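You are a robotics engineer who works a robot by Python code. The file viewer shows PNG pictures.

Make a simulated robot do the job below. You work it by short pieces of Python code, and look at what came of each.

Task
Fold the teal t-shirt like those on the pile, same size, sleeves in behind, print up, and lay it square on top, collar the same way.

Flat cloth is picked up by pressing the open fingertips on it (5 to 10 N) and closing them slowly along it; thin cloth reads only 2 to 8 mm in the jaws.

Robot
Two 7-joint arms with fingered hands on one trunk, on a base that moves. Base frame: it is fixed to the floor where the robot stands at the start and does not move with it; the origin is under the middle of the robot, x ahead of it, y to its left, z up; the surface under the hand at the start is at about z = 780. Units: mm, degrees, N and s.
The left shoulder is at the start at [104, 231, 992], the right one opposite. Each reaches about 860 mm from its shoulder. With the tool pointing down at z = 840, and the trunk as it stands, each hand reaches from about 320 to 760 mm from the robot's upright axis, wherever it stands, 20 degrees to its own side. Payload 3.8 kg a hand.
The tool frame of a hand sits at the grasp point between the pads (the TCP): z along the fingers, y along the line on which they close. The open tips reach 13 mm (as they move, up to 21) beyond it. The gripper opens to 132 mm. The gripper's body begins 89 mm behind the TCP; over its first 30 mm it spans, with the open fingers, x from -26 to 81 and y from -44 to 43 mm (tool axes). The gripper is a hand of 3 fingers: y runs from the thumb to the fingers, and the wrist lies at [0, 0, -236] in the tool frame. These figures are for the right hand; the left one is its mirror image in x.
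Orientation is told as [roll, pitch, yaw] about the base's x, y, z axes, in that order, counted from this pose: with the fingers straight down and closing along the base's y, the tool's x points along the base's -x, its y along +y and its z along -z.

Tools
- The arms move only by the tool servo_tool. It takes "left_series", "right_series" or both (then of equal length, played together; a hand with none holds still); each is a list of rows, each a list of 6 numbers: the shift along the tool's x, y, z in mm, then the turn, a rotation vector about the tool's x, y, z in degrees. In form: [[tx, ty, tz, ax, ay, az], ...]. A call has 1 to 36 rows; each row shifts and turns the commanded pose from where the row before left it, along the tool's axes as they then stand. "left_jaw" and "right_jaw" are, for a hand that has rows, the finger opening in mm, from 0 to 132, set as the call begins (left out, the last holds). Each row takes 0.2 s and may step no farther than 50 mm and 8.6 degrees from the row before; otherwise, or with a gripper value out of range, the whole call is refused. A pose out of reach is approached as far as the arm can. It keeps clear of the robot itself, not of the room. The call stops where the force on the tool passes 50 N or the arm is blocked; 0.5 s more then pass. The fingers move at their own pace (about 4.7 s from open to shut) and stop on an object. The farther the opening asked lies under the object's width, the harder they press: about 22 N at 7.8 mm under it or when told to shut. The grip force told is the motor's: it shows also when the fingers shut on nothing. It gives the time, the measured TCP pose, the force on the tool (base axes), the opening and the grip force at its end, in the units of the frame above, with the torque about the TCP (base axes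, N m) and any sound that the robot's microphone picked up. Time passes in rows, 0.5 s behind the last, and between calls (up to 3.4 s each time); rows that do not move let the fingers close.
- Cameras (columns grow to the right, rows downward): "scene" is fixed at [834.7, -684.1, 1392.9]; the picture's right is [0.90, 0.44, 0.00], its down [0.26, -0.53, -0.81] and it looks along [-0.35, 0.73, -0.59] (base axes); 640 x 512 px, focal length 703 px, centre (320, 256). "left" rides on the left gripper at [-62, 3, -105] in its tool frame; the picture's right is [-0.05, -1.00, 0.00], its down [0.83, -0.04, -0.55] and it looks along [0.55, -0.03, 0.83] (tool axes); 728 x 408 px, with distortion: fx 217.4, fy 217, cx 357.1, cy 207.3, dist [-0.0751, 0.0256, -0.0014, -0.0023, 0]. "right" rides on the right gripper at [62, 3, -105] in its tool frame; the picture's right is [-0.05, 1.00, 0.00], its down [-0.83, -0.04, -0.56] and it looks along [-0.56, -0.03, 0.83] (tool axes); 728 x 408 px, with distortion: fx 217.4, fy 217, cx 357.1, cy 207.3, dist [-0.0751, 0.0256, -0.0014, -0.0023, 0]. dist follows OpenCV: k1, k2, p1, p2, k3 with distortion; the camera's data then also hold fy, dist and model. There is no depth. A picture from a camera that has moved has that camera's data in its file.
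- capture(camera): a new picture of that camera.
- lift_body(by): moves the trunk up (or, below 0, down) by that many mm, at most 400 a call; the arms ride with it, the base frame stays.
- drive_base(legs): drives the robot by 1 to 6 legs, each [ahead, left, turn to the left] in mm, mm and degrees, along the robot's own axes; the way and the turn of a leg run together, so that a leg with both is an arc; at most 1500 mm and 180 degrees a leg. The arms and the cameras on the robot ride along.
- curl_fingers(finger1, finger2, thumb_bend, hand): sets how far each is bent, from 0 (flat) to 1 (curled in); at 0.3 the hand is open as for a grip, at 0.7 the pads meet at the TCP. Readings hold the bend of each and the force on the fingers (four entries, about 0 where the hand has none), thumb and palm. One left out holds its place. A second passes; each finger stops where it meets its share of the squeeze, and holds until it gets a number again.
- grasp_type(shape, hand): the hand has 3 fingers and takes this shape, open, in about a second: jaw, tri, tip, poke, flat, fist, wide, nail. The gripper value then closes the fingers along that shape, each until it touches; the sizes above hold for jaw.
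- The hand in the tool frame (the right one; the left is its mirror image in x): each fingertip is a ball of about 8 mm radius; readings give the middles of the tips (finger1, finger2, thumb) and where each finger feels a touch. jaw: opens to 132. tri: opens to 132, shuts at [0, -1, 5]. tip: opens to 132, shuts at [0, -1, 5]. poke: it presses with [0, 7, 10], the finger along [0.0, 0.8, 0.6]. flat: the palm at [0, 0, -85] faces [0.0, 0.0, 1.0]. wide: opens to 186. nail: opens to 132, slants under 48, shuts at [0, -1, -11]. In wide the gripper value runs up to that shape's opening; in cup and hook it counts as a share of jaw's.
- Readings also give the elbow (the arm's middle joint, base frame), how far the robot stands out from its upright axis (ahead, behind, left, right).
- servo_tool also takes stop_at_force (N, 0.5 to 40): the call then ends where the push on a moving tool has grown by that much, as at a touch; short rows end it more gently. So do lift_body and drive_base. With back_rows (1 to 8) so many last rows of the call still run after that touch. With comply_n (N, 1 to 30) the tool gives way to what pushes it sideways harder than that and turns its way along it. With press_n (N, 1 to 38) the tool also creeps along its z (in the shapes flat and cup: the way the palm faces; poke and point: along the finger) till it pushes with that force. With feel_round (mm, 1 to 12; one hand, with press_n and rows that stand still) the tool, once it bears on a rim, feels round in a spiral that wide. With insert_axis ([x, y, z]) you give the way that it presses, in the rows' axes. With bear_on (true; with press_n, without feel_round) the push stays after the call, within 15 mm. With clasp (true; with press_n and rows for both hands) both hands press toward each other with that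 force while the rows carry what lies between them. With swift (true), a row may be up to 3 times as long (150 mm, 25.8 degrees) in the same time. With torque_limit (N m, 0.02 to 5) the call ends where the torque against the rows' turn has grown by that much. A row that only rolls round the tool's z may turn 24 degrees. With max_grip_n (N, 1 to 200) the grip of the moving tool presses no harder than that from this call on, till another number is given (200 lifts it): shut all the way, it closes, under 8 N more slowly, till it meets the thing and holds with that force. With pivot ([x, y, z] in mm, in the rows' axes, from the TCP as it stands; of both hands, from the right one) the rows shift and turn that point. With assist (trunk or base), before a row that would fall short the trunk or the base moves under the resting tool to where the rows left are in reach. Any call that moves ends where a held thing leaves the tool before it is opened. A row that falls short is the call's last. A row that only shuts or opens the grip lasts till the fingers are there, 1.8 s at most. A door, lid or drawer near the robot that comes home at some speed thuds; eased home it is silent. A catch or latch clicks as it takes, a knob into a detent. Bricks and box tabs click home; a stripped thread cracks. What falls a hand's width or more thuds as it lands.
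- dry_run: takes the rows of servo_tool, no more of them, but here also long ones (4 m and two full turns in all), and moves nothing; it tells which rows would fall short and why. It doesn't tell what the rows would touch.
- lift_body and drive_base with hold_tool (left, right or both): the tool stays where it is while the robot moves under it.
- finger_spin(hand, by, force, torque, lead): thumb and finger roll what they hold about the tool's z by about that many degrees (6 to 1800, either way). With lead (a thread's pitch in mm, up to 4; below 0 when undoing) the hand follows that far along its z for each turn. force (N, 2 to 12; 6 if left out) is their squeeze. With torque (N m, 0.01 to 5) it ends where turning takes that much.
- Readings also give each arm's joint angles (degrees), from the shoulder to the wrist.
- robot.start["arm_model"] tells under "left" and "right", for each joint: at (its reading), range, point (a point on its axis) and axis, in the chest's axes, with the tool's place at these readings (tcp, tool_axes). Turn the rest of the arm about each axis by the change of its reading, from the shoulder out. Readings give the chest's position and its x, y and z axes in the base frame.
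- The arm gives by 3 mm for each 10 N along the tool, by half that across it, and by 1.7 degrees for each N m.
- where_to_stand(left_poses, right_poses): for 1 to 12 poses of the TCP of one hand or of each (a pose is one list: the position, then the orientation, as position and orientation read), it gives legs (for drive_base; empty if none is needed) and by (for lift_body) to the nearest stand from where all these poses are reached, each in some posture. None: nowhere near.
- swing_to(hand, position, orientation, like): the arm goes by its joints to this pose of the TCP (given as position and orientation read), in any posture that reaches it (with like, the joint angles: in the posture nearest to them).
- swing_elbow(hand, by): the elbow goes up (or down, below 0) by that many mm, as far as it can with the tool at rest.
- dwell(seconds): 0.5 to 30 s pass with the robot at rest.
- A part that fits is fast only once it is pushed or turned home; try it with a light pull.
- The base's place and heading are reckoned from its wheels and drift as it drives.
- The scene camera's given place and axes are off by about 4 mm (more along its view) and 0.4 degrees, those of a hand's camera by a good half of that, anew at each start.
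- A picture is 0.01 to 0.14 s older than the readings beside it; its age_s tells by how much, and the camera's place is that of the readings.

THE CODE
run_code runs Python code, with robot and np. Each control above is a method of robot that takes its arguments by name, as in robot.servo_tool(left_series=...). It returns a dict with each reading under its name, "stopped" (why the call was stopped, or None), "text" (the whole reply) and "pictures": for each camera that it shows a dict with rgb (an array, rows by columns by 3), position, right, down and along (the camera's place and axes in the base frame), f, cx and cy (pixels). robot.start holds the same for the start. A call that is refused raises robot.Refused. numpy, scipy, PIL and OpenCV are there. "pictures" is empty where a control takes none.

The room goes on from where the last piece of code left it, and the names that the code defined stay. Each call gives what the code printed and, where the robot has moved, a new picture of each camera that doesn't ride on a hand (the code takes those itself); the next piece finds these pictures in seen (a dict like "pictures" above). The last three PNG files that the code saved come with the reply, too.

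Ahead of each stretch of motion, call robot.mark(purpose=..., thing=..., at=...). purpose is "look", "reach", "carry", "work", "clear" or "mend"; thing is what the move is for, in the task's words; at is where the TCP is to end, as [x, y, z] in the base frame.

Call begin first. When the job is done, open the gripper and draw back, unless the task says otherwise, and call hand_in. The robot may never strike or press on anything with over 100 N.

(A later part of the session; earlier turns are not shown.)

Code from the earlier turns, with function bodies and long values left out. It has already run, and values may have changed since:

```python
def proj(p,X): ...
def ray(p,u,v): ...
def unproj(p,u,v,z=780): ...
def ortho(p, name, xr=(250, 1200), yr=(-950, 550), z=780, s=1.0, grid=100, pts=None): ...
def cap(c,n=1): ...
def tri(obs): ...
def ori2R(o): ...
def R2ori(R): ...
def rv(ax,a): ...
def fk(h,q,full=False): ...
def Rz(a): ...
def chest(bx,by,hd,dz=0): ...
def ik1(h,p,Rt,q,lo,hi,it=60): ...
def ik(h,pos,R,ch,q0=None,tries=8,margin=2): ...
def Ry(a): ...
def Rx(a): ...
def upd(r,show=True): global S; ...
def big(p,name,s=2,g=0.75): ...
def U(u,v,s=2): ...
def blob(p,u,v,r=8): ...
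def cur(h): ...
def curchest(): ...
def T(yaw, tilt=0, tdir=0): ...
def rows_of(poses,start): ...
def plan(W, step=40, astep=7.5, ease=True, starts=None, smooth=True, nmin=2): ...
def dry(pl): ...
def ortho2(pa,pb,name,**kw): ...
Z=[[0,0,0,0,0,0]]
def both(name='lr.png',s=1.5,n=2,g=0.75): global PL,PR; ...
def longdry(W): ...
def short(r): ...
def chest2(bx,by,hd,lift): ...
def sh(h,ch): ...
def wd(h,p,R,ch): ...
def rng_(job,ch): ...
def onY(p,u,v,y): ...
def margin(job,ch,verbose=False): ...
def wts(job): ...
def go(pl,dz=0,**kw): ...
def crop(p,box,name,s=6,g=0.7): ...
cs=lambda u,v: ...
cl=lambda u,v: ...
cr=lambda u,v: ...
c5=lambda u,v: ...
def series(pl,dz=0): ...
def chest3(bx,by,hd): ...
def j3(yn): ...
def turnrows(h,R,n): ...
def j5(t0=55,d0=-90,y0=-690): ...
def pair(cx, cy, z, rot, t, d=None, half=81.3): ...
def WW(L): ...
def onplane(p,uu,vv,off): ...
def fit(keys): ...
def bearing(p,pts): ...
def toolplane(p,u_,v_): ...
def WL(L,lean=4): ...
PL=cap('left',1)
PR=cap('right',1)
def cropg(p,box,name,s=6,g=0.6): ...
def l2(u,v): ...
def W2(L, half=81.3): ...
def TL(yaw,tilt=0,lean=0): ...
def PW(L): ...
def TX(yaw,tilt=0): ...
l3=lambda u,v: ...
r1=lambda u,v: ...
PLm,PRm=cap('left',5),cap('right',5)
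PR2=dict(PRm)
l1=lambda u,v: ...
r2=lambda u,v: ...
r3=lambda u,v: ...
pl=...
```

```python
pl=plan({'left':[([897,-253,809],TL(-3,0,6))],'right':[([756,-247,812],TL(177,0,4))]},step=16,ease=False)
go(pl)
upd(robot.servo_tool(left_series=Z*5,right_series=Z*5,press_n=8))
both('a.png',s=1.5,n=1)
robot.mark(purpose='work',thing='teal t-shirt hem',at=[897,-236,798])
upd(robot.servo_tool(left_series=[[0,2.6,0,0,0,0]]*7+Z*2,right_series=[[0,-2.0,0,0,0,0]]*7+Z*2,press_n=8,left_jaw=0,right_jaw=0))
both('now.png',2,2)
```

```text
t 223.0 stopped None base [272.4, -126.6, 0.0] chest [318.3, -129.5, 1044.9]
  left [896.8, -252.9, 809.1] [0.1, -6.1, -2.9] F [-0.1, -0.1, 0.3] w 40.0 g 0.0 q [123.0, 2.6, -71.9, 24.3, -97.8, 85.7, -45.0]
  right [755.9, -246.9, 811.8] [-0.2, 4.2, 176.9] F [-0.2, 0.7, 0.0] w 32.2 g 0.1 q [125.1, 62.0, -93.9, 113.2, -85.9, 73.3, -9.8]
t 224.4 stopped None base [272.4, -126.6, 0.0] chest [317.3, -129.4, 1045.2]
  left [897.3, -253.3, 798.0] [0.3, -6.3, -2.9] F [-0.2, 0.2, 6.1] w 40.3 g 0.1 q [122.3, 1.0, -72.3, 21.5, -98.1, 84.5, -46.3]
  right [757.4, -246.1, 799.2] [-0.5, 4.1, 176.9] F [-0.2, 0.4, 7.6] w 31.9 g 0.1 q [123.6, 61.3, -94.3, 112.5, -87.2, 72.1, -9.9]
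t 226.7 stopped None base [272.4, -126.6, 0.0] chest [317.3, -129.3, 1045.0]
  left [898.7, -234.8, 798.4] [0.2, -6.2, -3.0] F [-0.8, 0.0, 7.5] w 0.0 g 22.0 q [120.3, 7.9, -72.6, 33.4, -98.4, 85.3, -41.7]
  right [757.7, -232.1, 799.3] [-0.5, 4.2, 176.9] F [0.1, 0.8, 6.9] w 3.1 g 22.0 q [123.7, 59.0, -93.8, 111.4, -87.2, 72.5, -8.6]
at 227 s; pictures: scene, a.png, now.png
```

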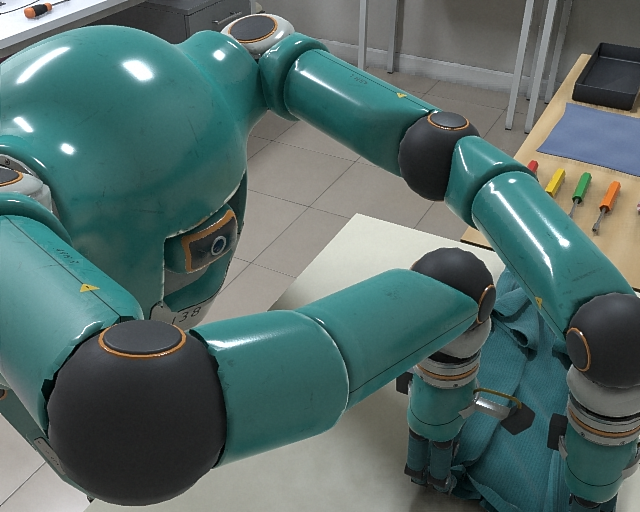

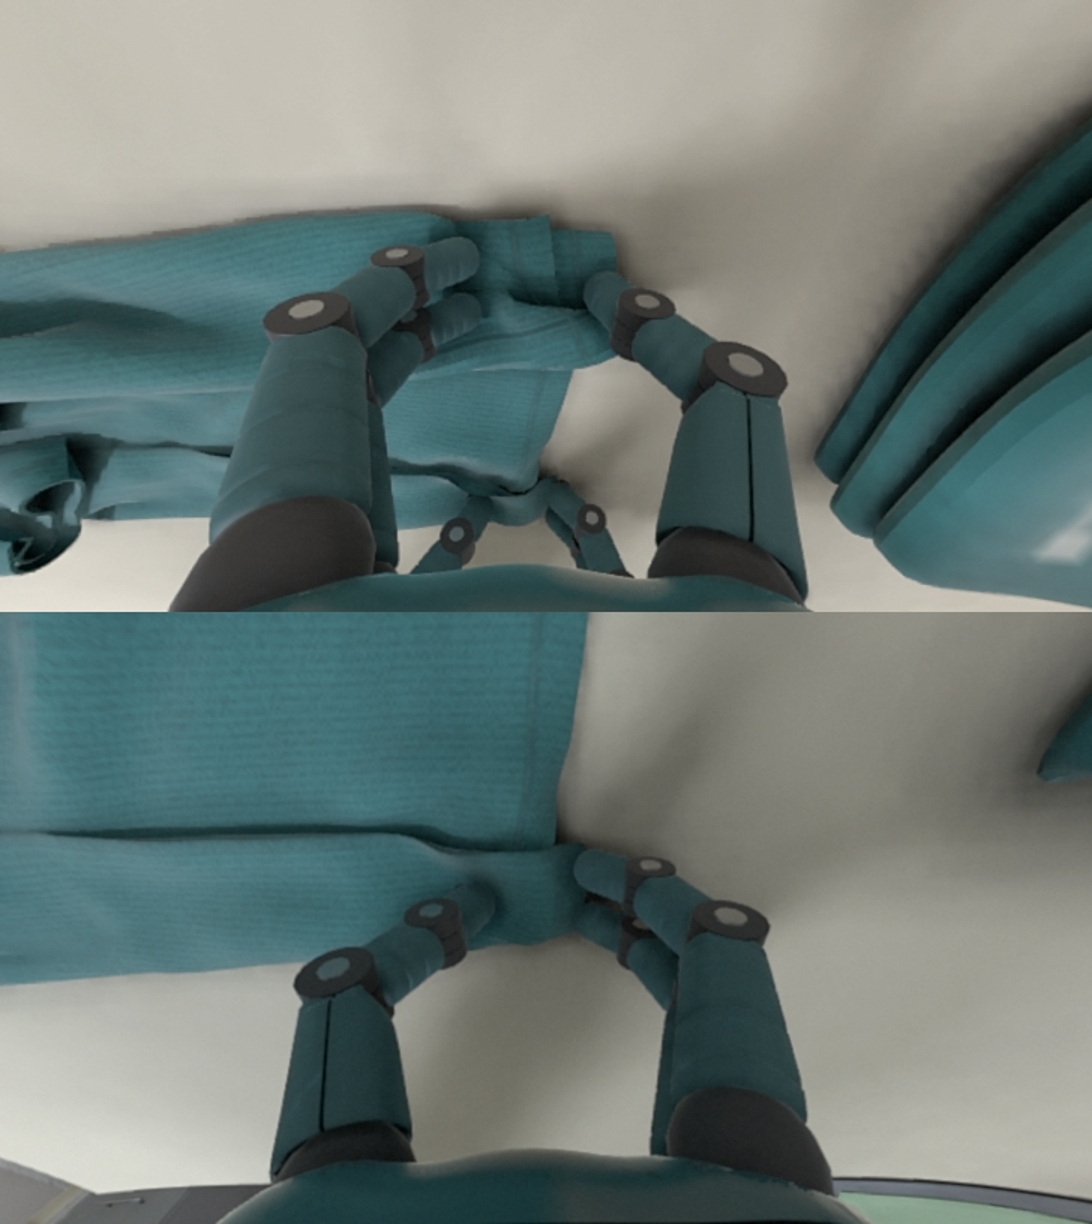

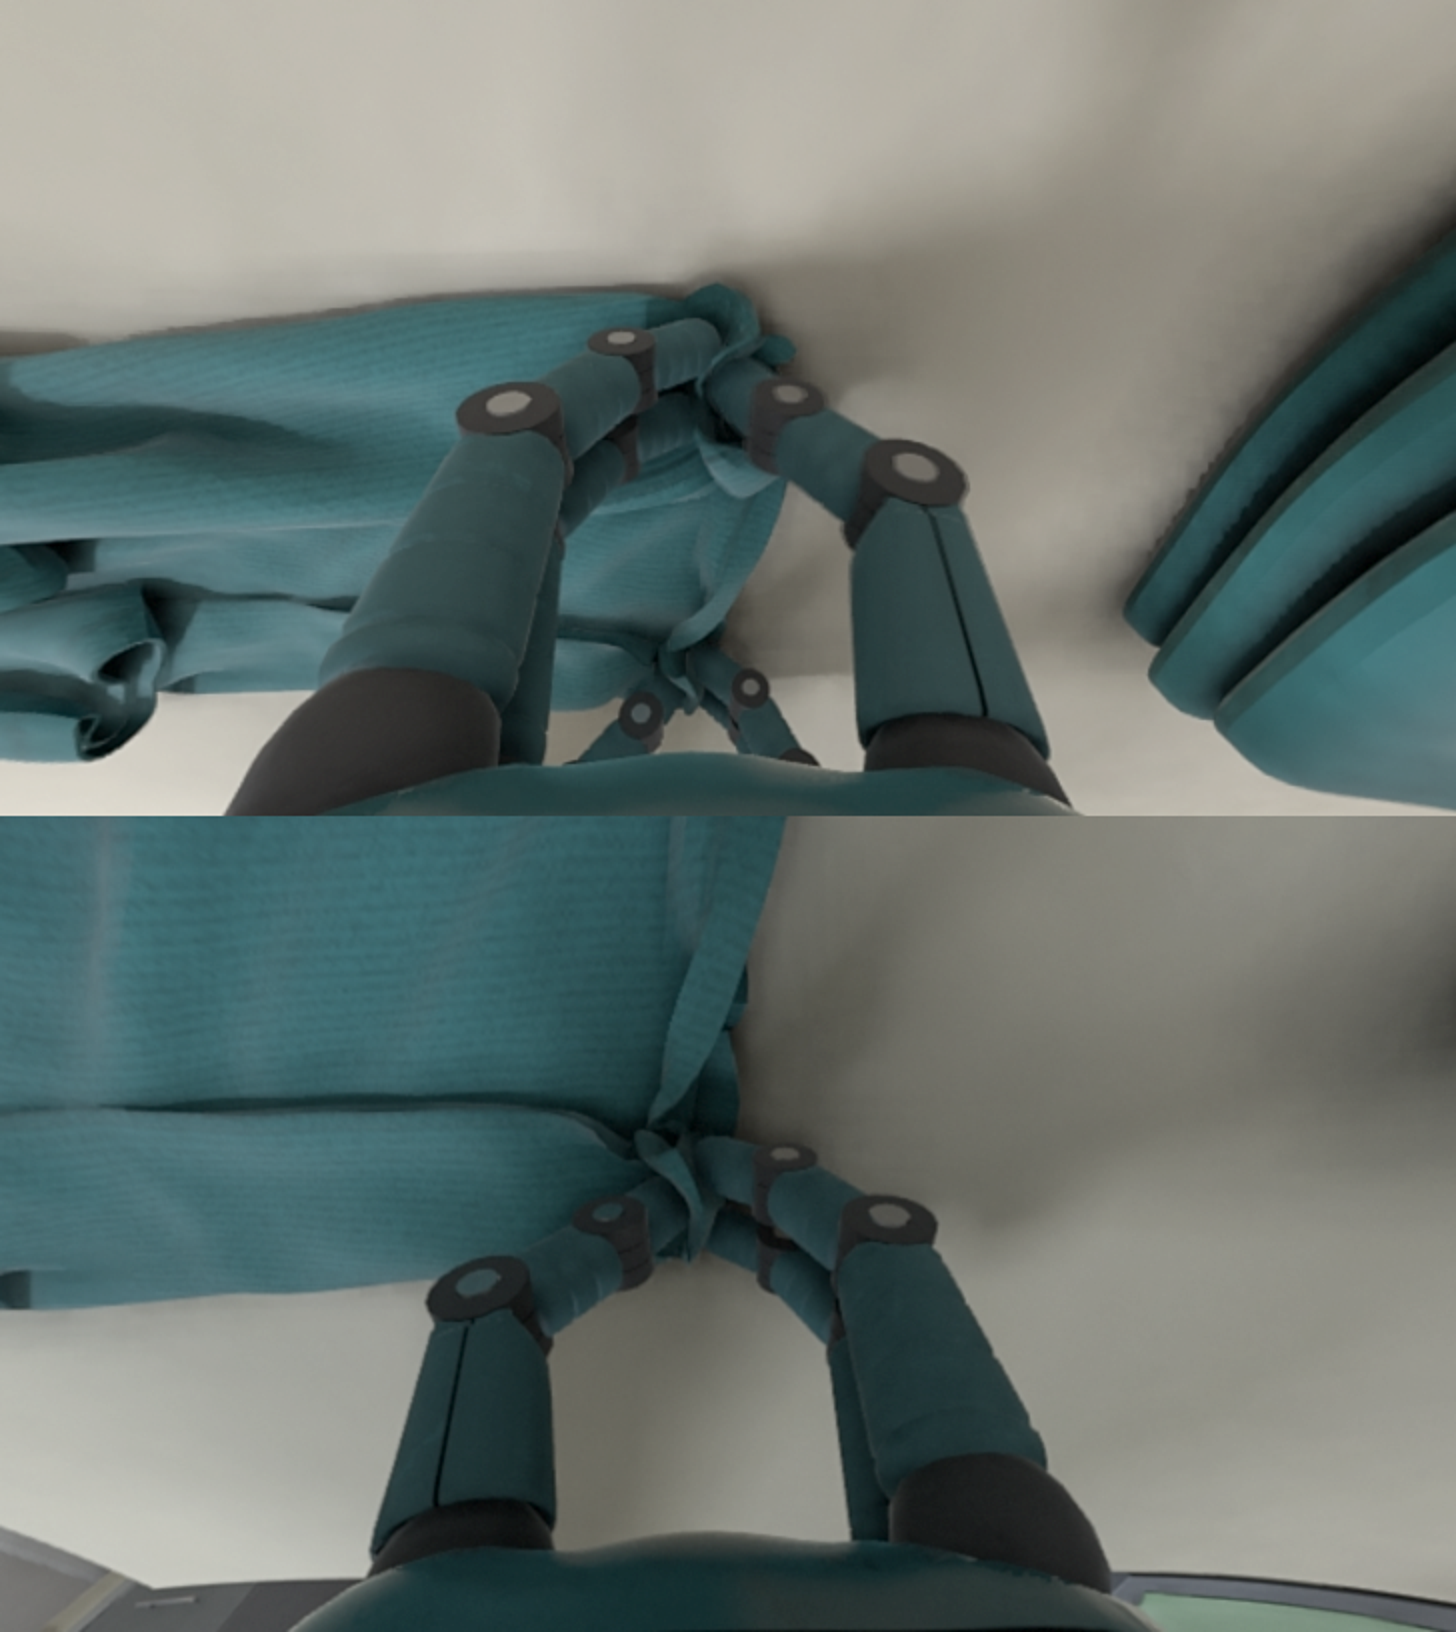

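```python
a,b=cur('left')[0],cur('right')[0]; print((a+b)/2,np.linalg.norm((a-b)[:2])/2,np.degrees(np.arctan2(*(a-b)[[1,0]])))
hf=70.8
L=[(828,-240,835,-1.5,2,7,hf,-1,-1),(828,-257,900,-2,7,9,hf,-1,-1),(827,-246,950,-2,8,10,hf,-1,-1),(826,-180,985,-2,5,9,hf,0,0),(825,-105,985,-2,4,8,hf,0,0),(824,-30,945,-2,8,8,hf,0,0)]
pl=plan(PW(L),step=24); rr=robot.dry_run(**series(pl,-4)); print(len(pl['left']),short(rr))
if 'every row' in rr['text']:
    robot.mark(purpose='work',thing='teal t-shirt hem',at=[893,75,830])
    go(pl,dz=-4)
    both('now.png',2,2)
    ortho2(PL,PR,'o.png',xr=(680,1000),yr=(-250,230),z=790,s=2.2,grid=25)
```

```text
[ 828.2  -233.45  798.85] 70.5129243472429 -1.0970191521906936
19 every row is in reach
t 231.1 stopped None base [272.4, -126.6, 0.0] chest [318.3, -129.7, 1045.0]
  left [895.0, -32.2, 945.1] [-7.5, -7.8, -1.7] F [0.0, -0.1, 0.2] w 0.0 g 22.0 q [118.4, 50.9, -61.7, 76.3, -88.4, 95.0, -39.3]
  right [754.6, -27.3, 947.1] [7.8, 7.7, 178.1] F [-0.3, 0.7, -0.2] w 3.1 g 21.5 q [143.7, 22.3, -86.8, 74.8, -72.9, 93.3, -6.4]
at 232 s; pictures: scene, now.png, o.png
```

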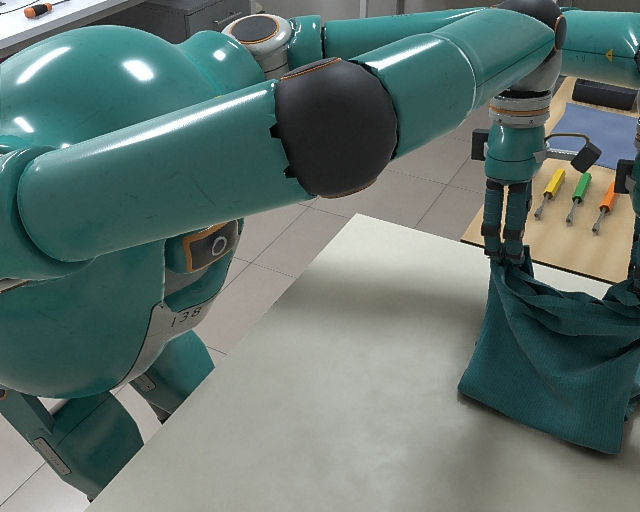

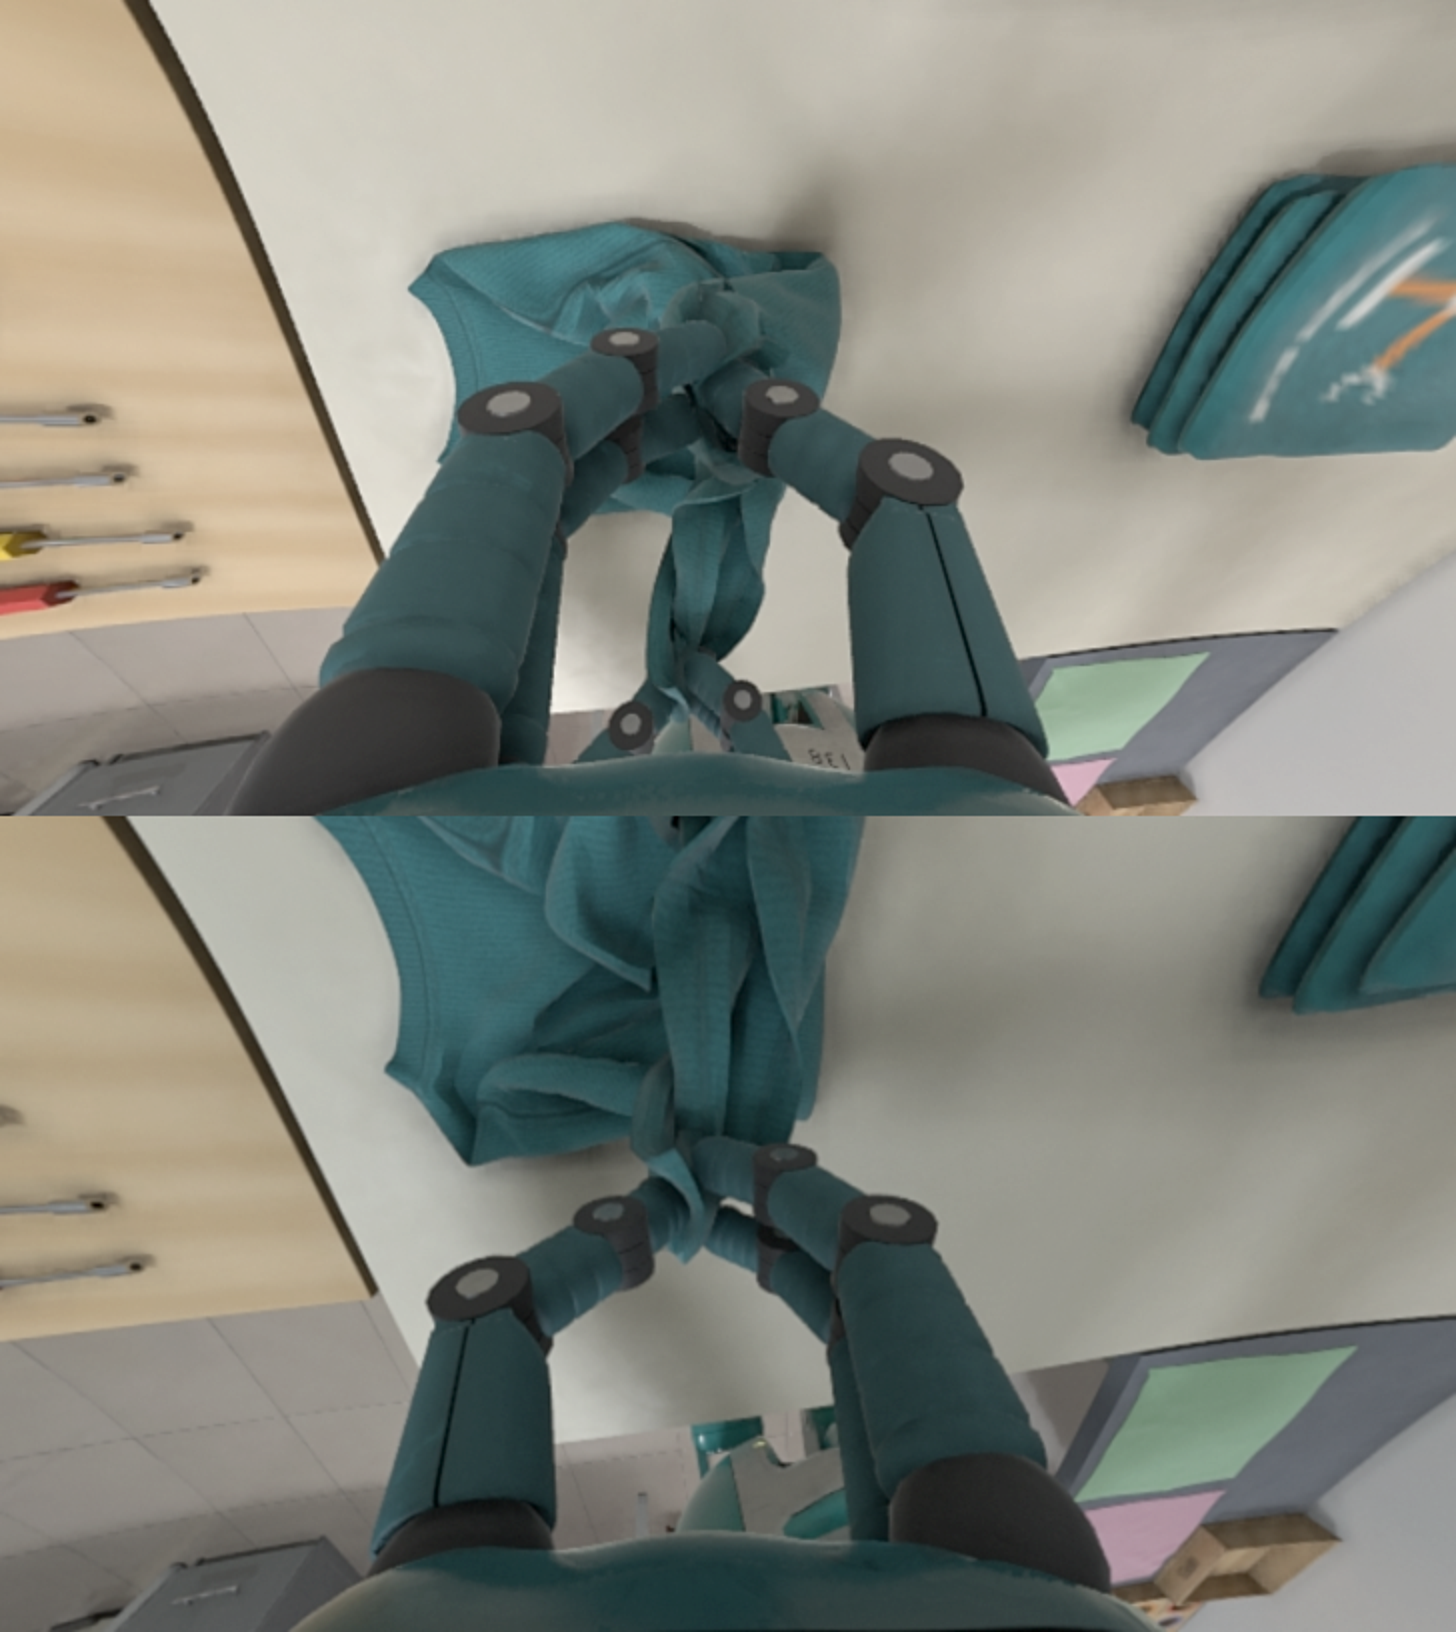

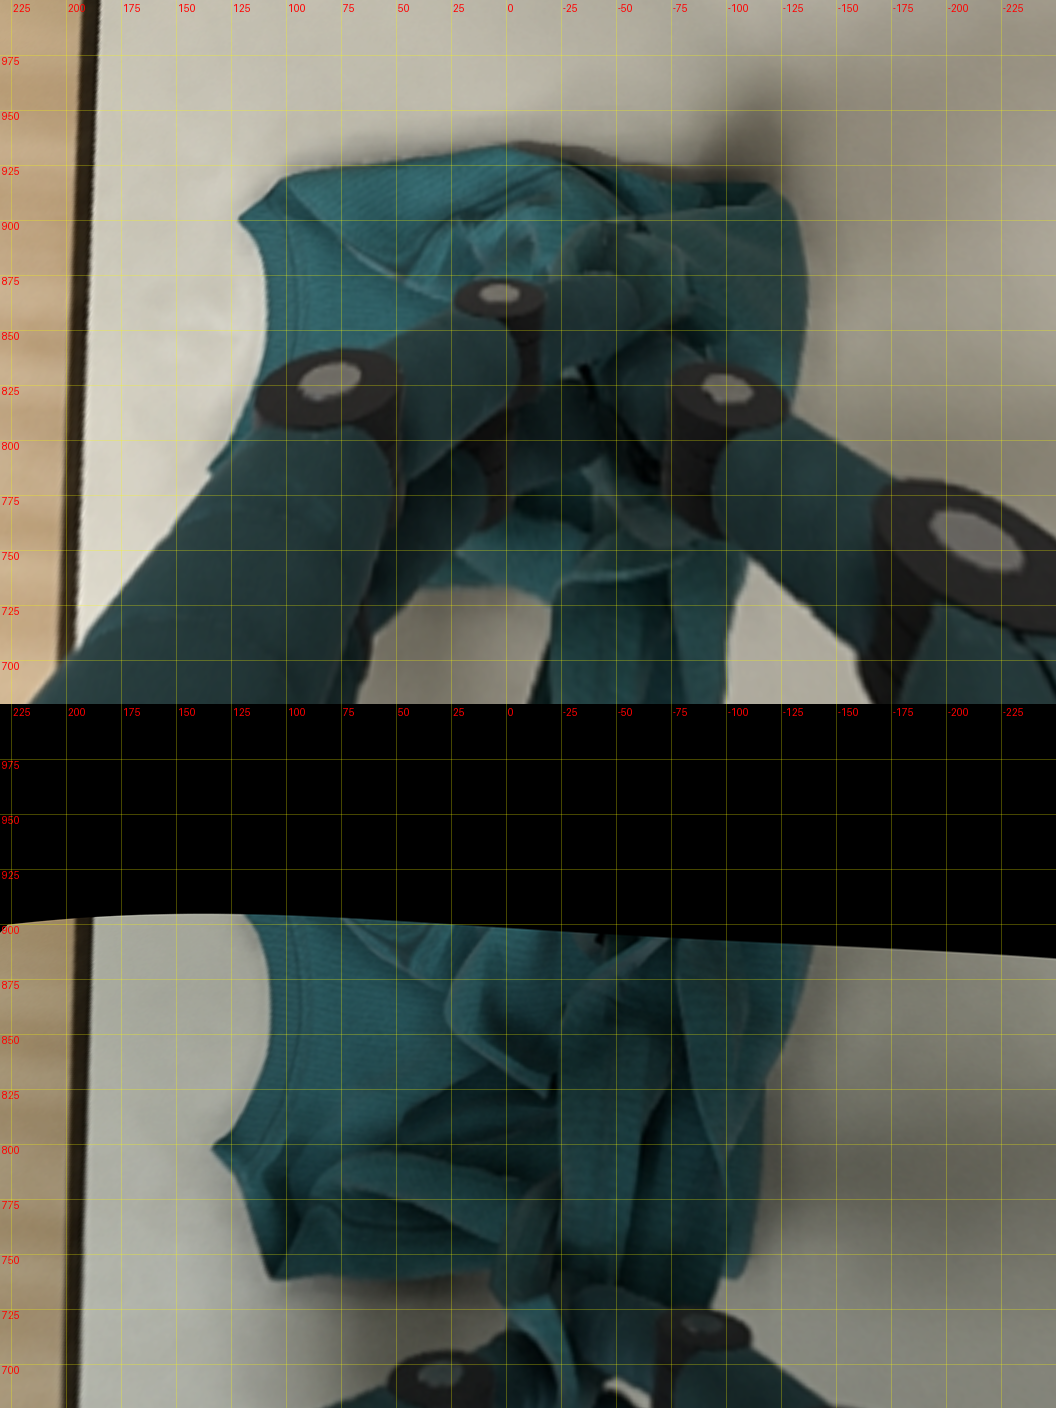

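```python
L=[(826,12,900,-2,15,7,hf,0,0),(828,42,855,-2.5,23,6,hf,0,0),(829,56,829,-3,28,5,hf,0,0)]
pl=plan(PW(L),step=18,astep=6); rr=robot.dry_run(**series(pl)); print(len(pl['left']),short(rr))
if 'every row' in rr['text']:
    go(pl)
    both('now.png',2,2)
    ortho2(PL,PR,'o.png',xr=(680,1000),yr=(-200,200),z=797,s=2.4,grid=25)
    PS=cap('scene',3); ortho(PS,'o2.png',xr=(680,960),yr=(-200,200),z=797,s=2.5,grid=25);
```

```text
11 right hand would fall short: row 9, 10, 11 (row 9: the arm is stretched; short by 14.0 mm and 2.0 degrees; no clear posture reaches the last pose from
at 232 s; pictures: scene
```

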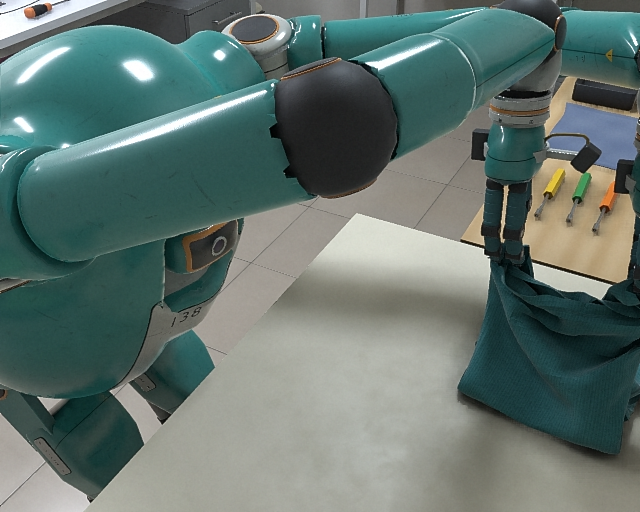

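```python
for t,ln in ((26,10),(23,10),(20,10),(16,10)):
    L=[(826,12,900,-2,8+(t-8)*.4,9,hf,0,0),(828,42,855,-2.5,8+(t-8)*.8,ln,hf,0,0),(829,56,829,-3,t,ln,hf,0,0)]
    pl=plan(PW(L),step=18,astep=6); rr=robot.dry_run(**series(pl)); print(t,len(pl['left']),short(rr))
    if 'every row' in rr['text']: break
if 'every row' in rr['text']:
    go(pl)
    both('now.png',2,2)
    ortho2(PL,PR,'o.png',xr=(680,1000),yr=(-200,200),z=797,s=2.4,grid=25)
    PS=cap('scene',3); ortho(PS,'o2.png',xr=(680,960),yr=(-200,200),z=797,s=2.5,grid=25);
```

```text
26 11 right hand would fall short: row 10, 11 (row 10: joint 2 at its end (1 is at the shoulder); short by 13.0 mm and 2.0 degrees; no clear posture reaches
23 11 right hand would fall short: row 11 (row 11: the arm is stretched; short by 7.0 mm and 1.0 degrees; no clear posture reaches the last pose from here; 
20 11 every row is in reach
t 234.2 stopped None base [272.4, -126.6, 0.0] chest [318.2, -129.7, 1045.1]
  left [900.3, 51.8, 828.7] [-19.6, -10.1, -2.9] F [-0.2, -0.5, 0.3] w 0.0 g 21.9 q [96.5, 64.4, -56.3, 83.7, -85.4, 75.8, -55.0]
  right [758.6, 58.4, 831.8] [19.6, 10.1, 176.9] F [-0.3, 0.3, 0.1] w 3.1 g 22.2 q [136.4, -14.8, -96.3, 25.5, -79.0, 98.3, -19.2]
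at 237 s; pictures: scene, now.png, o.png, o2.png
```

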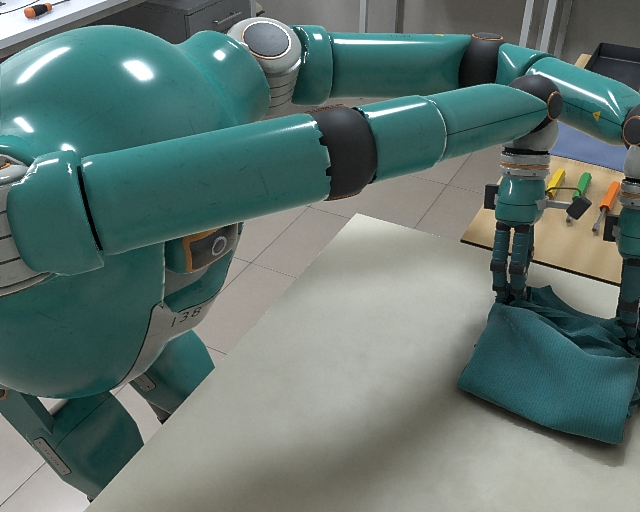

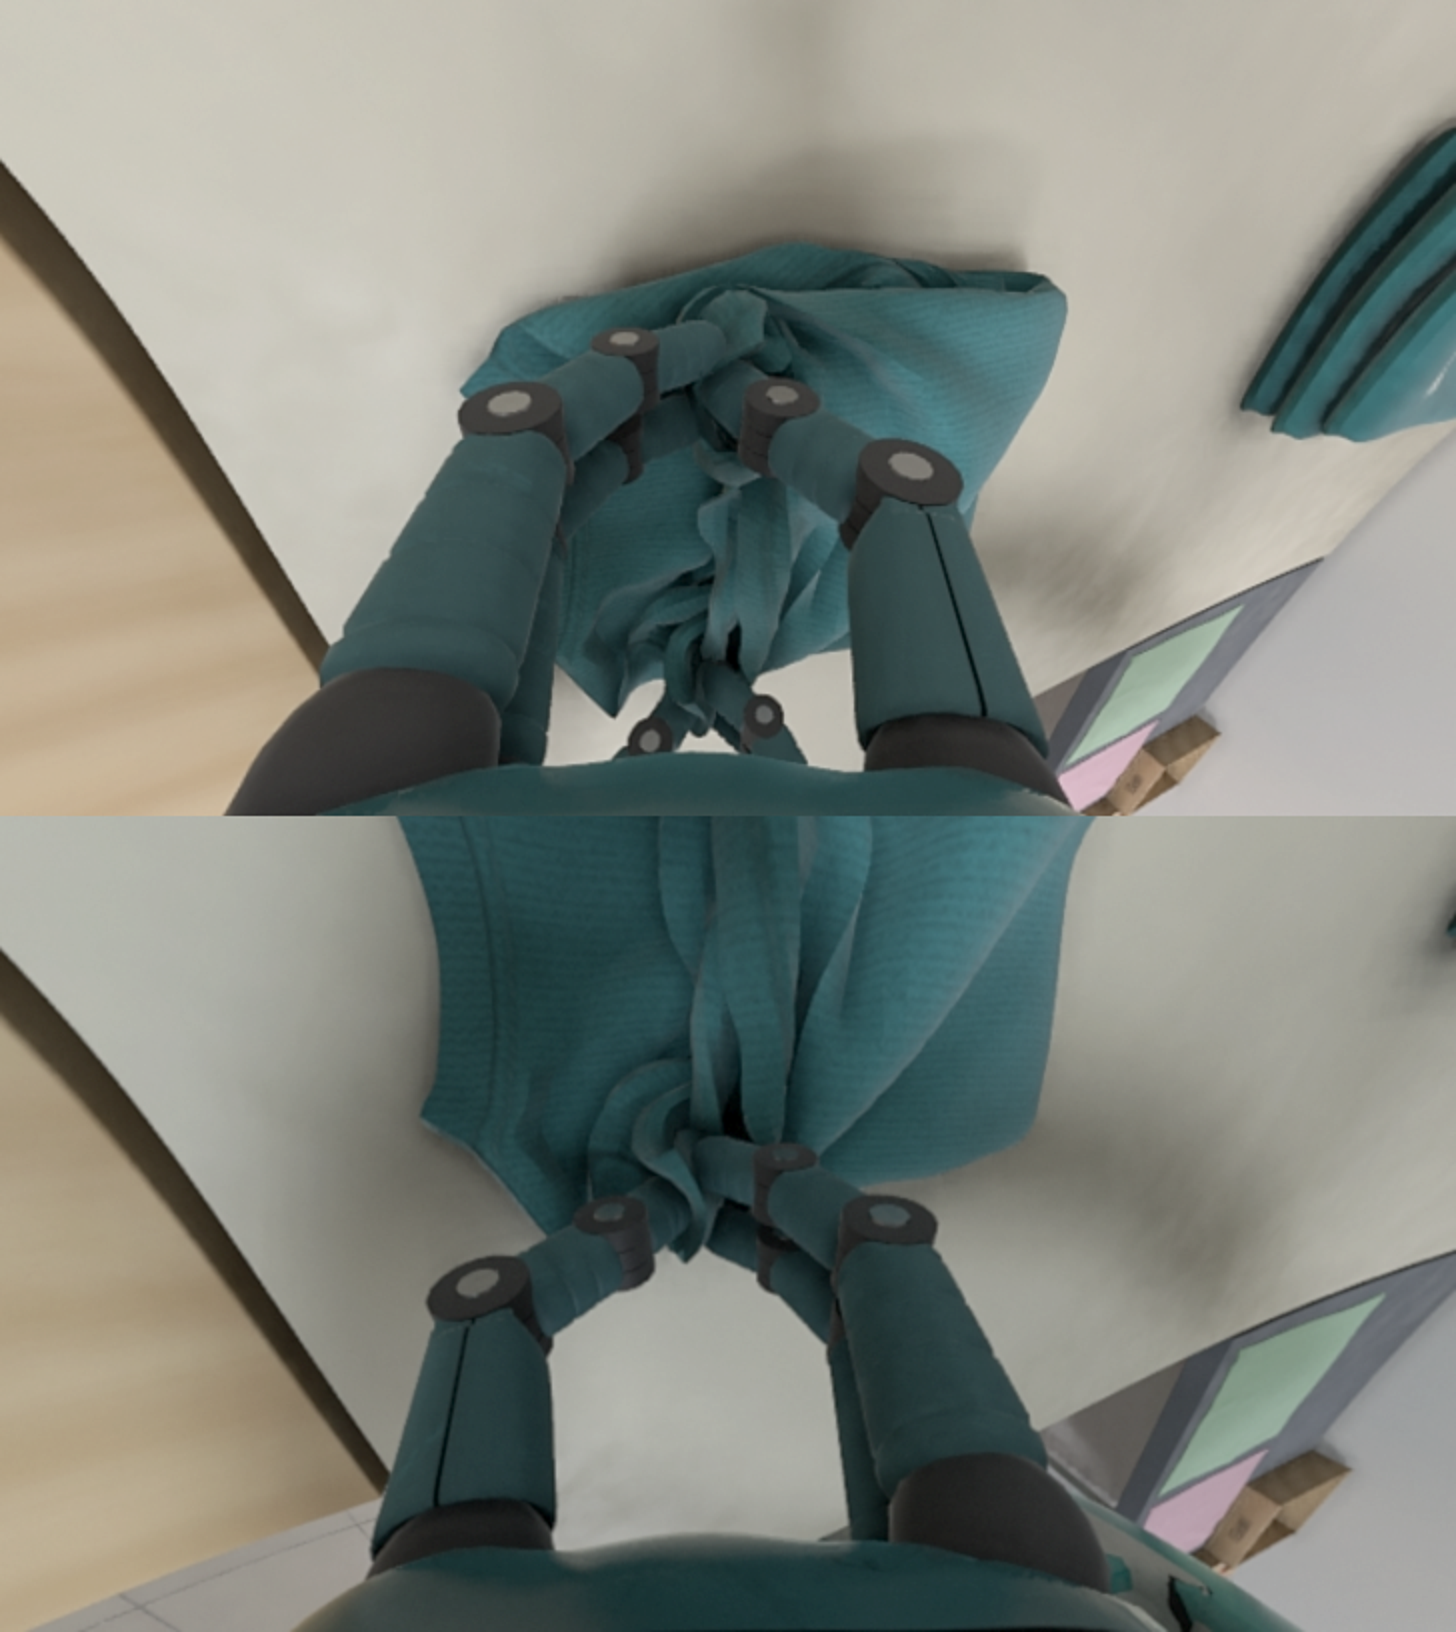

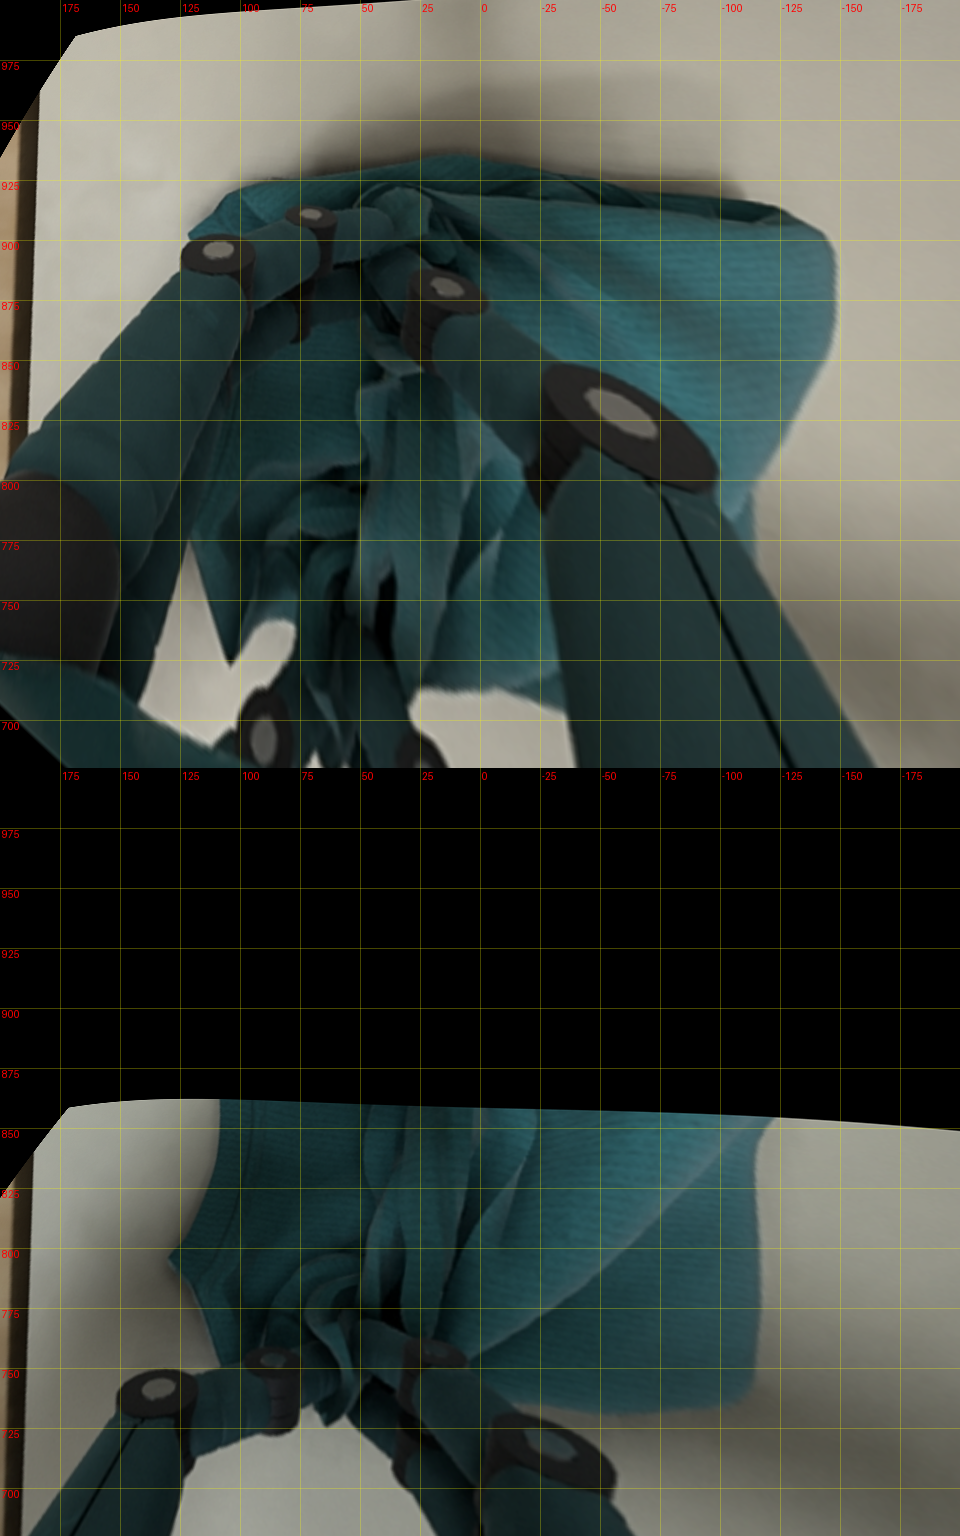

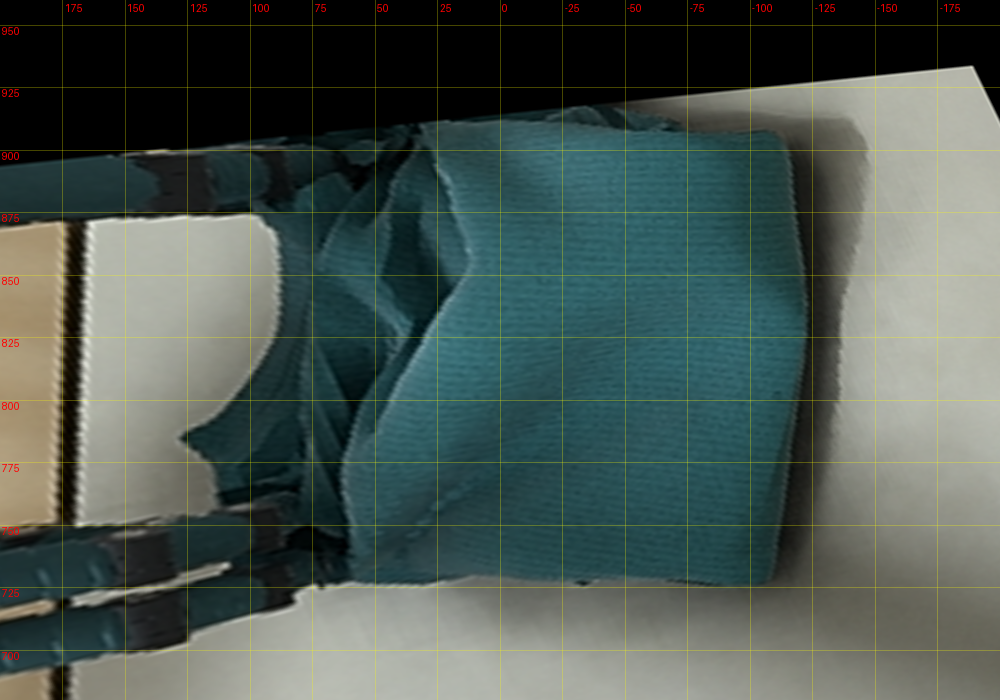

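```python
L=[(829,76,826,-3,12,9,hf,0,0),(829,104,822,-3,3,8,hf,0,0),(829,122,828,-3,-2,8,hf,0,0),(829,108,866,-3,0,8,hf+1,0,0)]
pl=plan(PW(L),step=15,astep=5)
for h in pl: pl[h]=[cur(h)]*5+pl[h]
rr=robot.dry_run(**series(pl)); print(len(pl['left']),short(rr))
if 'every row' in rr['text']:
    robot.mark(purpose='reach',thing='teal t-shirt open end',at=[898,90,800])
    go(pl,left_jaw=40,right_jaw=40)
    both('now.png',2,3)
    ortho2(PL,PR,'o.png',xr=(680,1000),yr=(-200,200),z=800,s=2.4,grid=25)
    PS=cap('scene',3); ortho(PS,'o2.png',xr=(680,960),yr=(-200,200),z=800,s=2.5,grid=25);
```

```text
15 every row is in reach
t 244.0 stopped None base [272.4, -126.6, 0.0] chest [318.3, -129.6, 1045.0]
  left [900.4, 104.2, 865.7] [0.4, -8.1, -3.2] F [0.4, -0.3, 0.4] w 39.7 g 0.1 q [106.8, 63.8, -62.7, 82.9, -94.8, 91.4, -49.9]
  right [757.8, 112.4, 869.2] [-0.6, 8.0, 177.0] F [-0.4, 0.7, -0.4] w 40.9 g 0.0 q [138.8, -2.5, -87.6, 43.9, -76.7, 83.7, -12.3]
at 244 s; pictures: scene, now.png, o.png, o2.png
```

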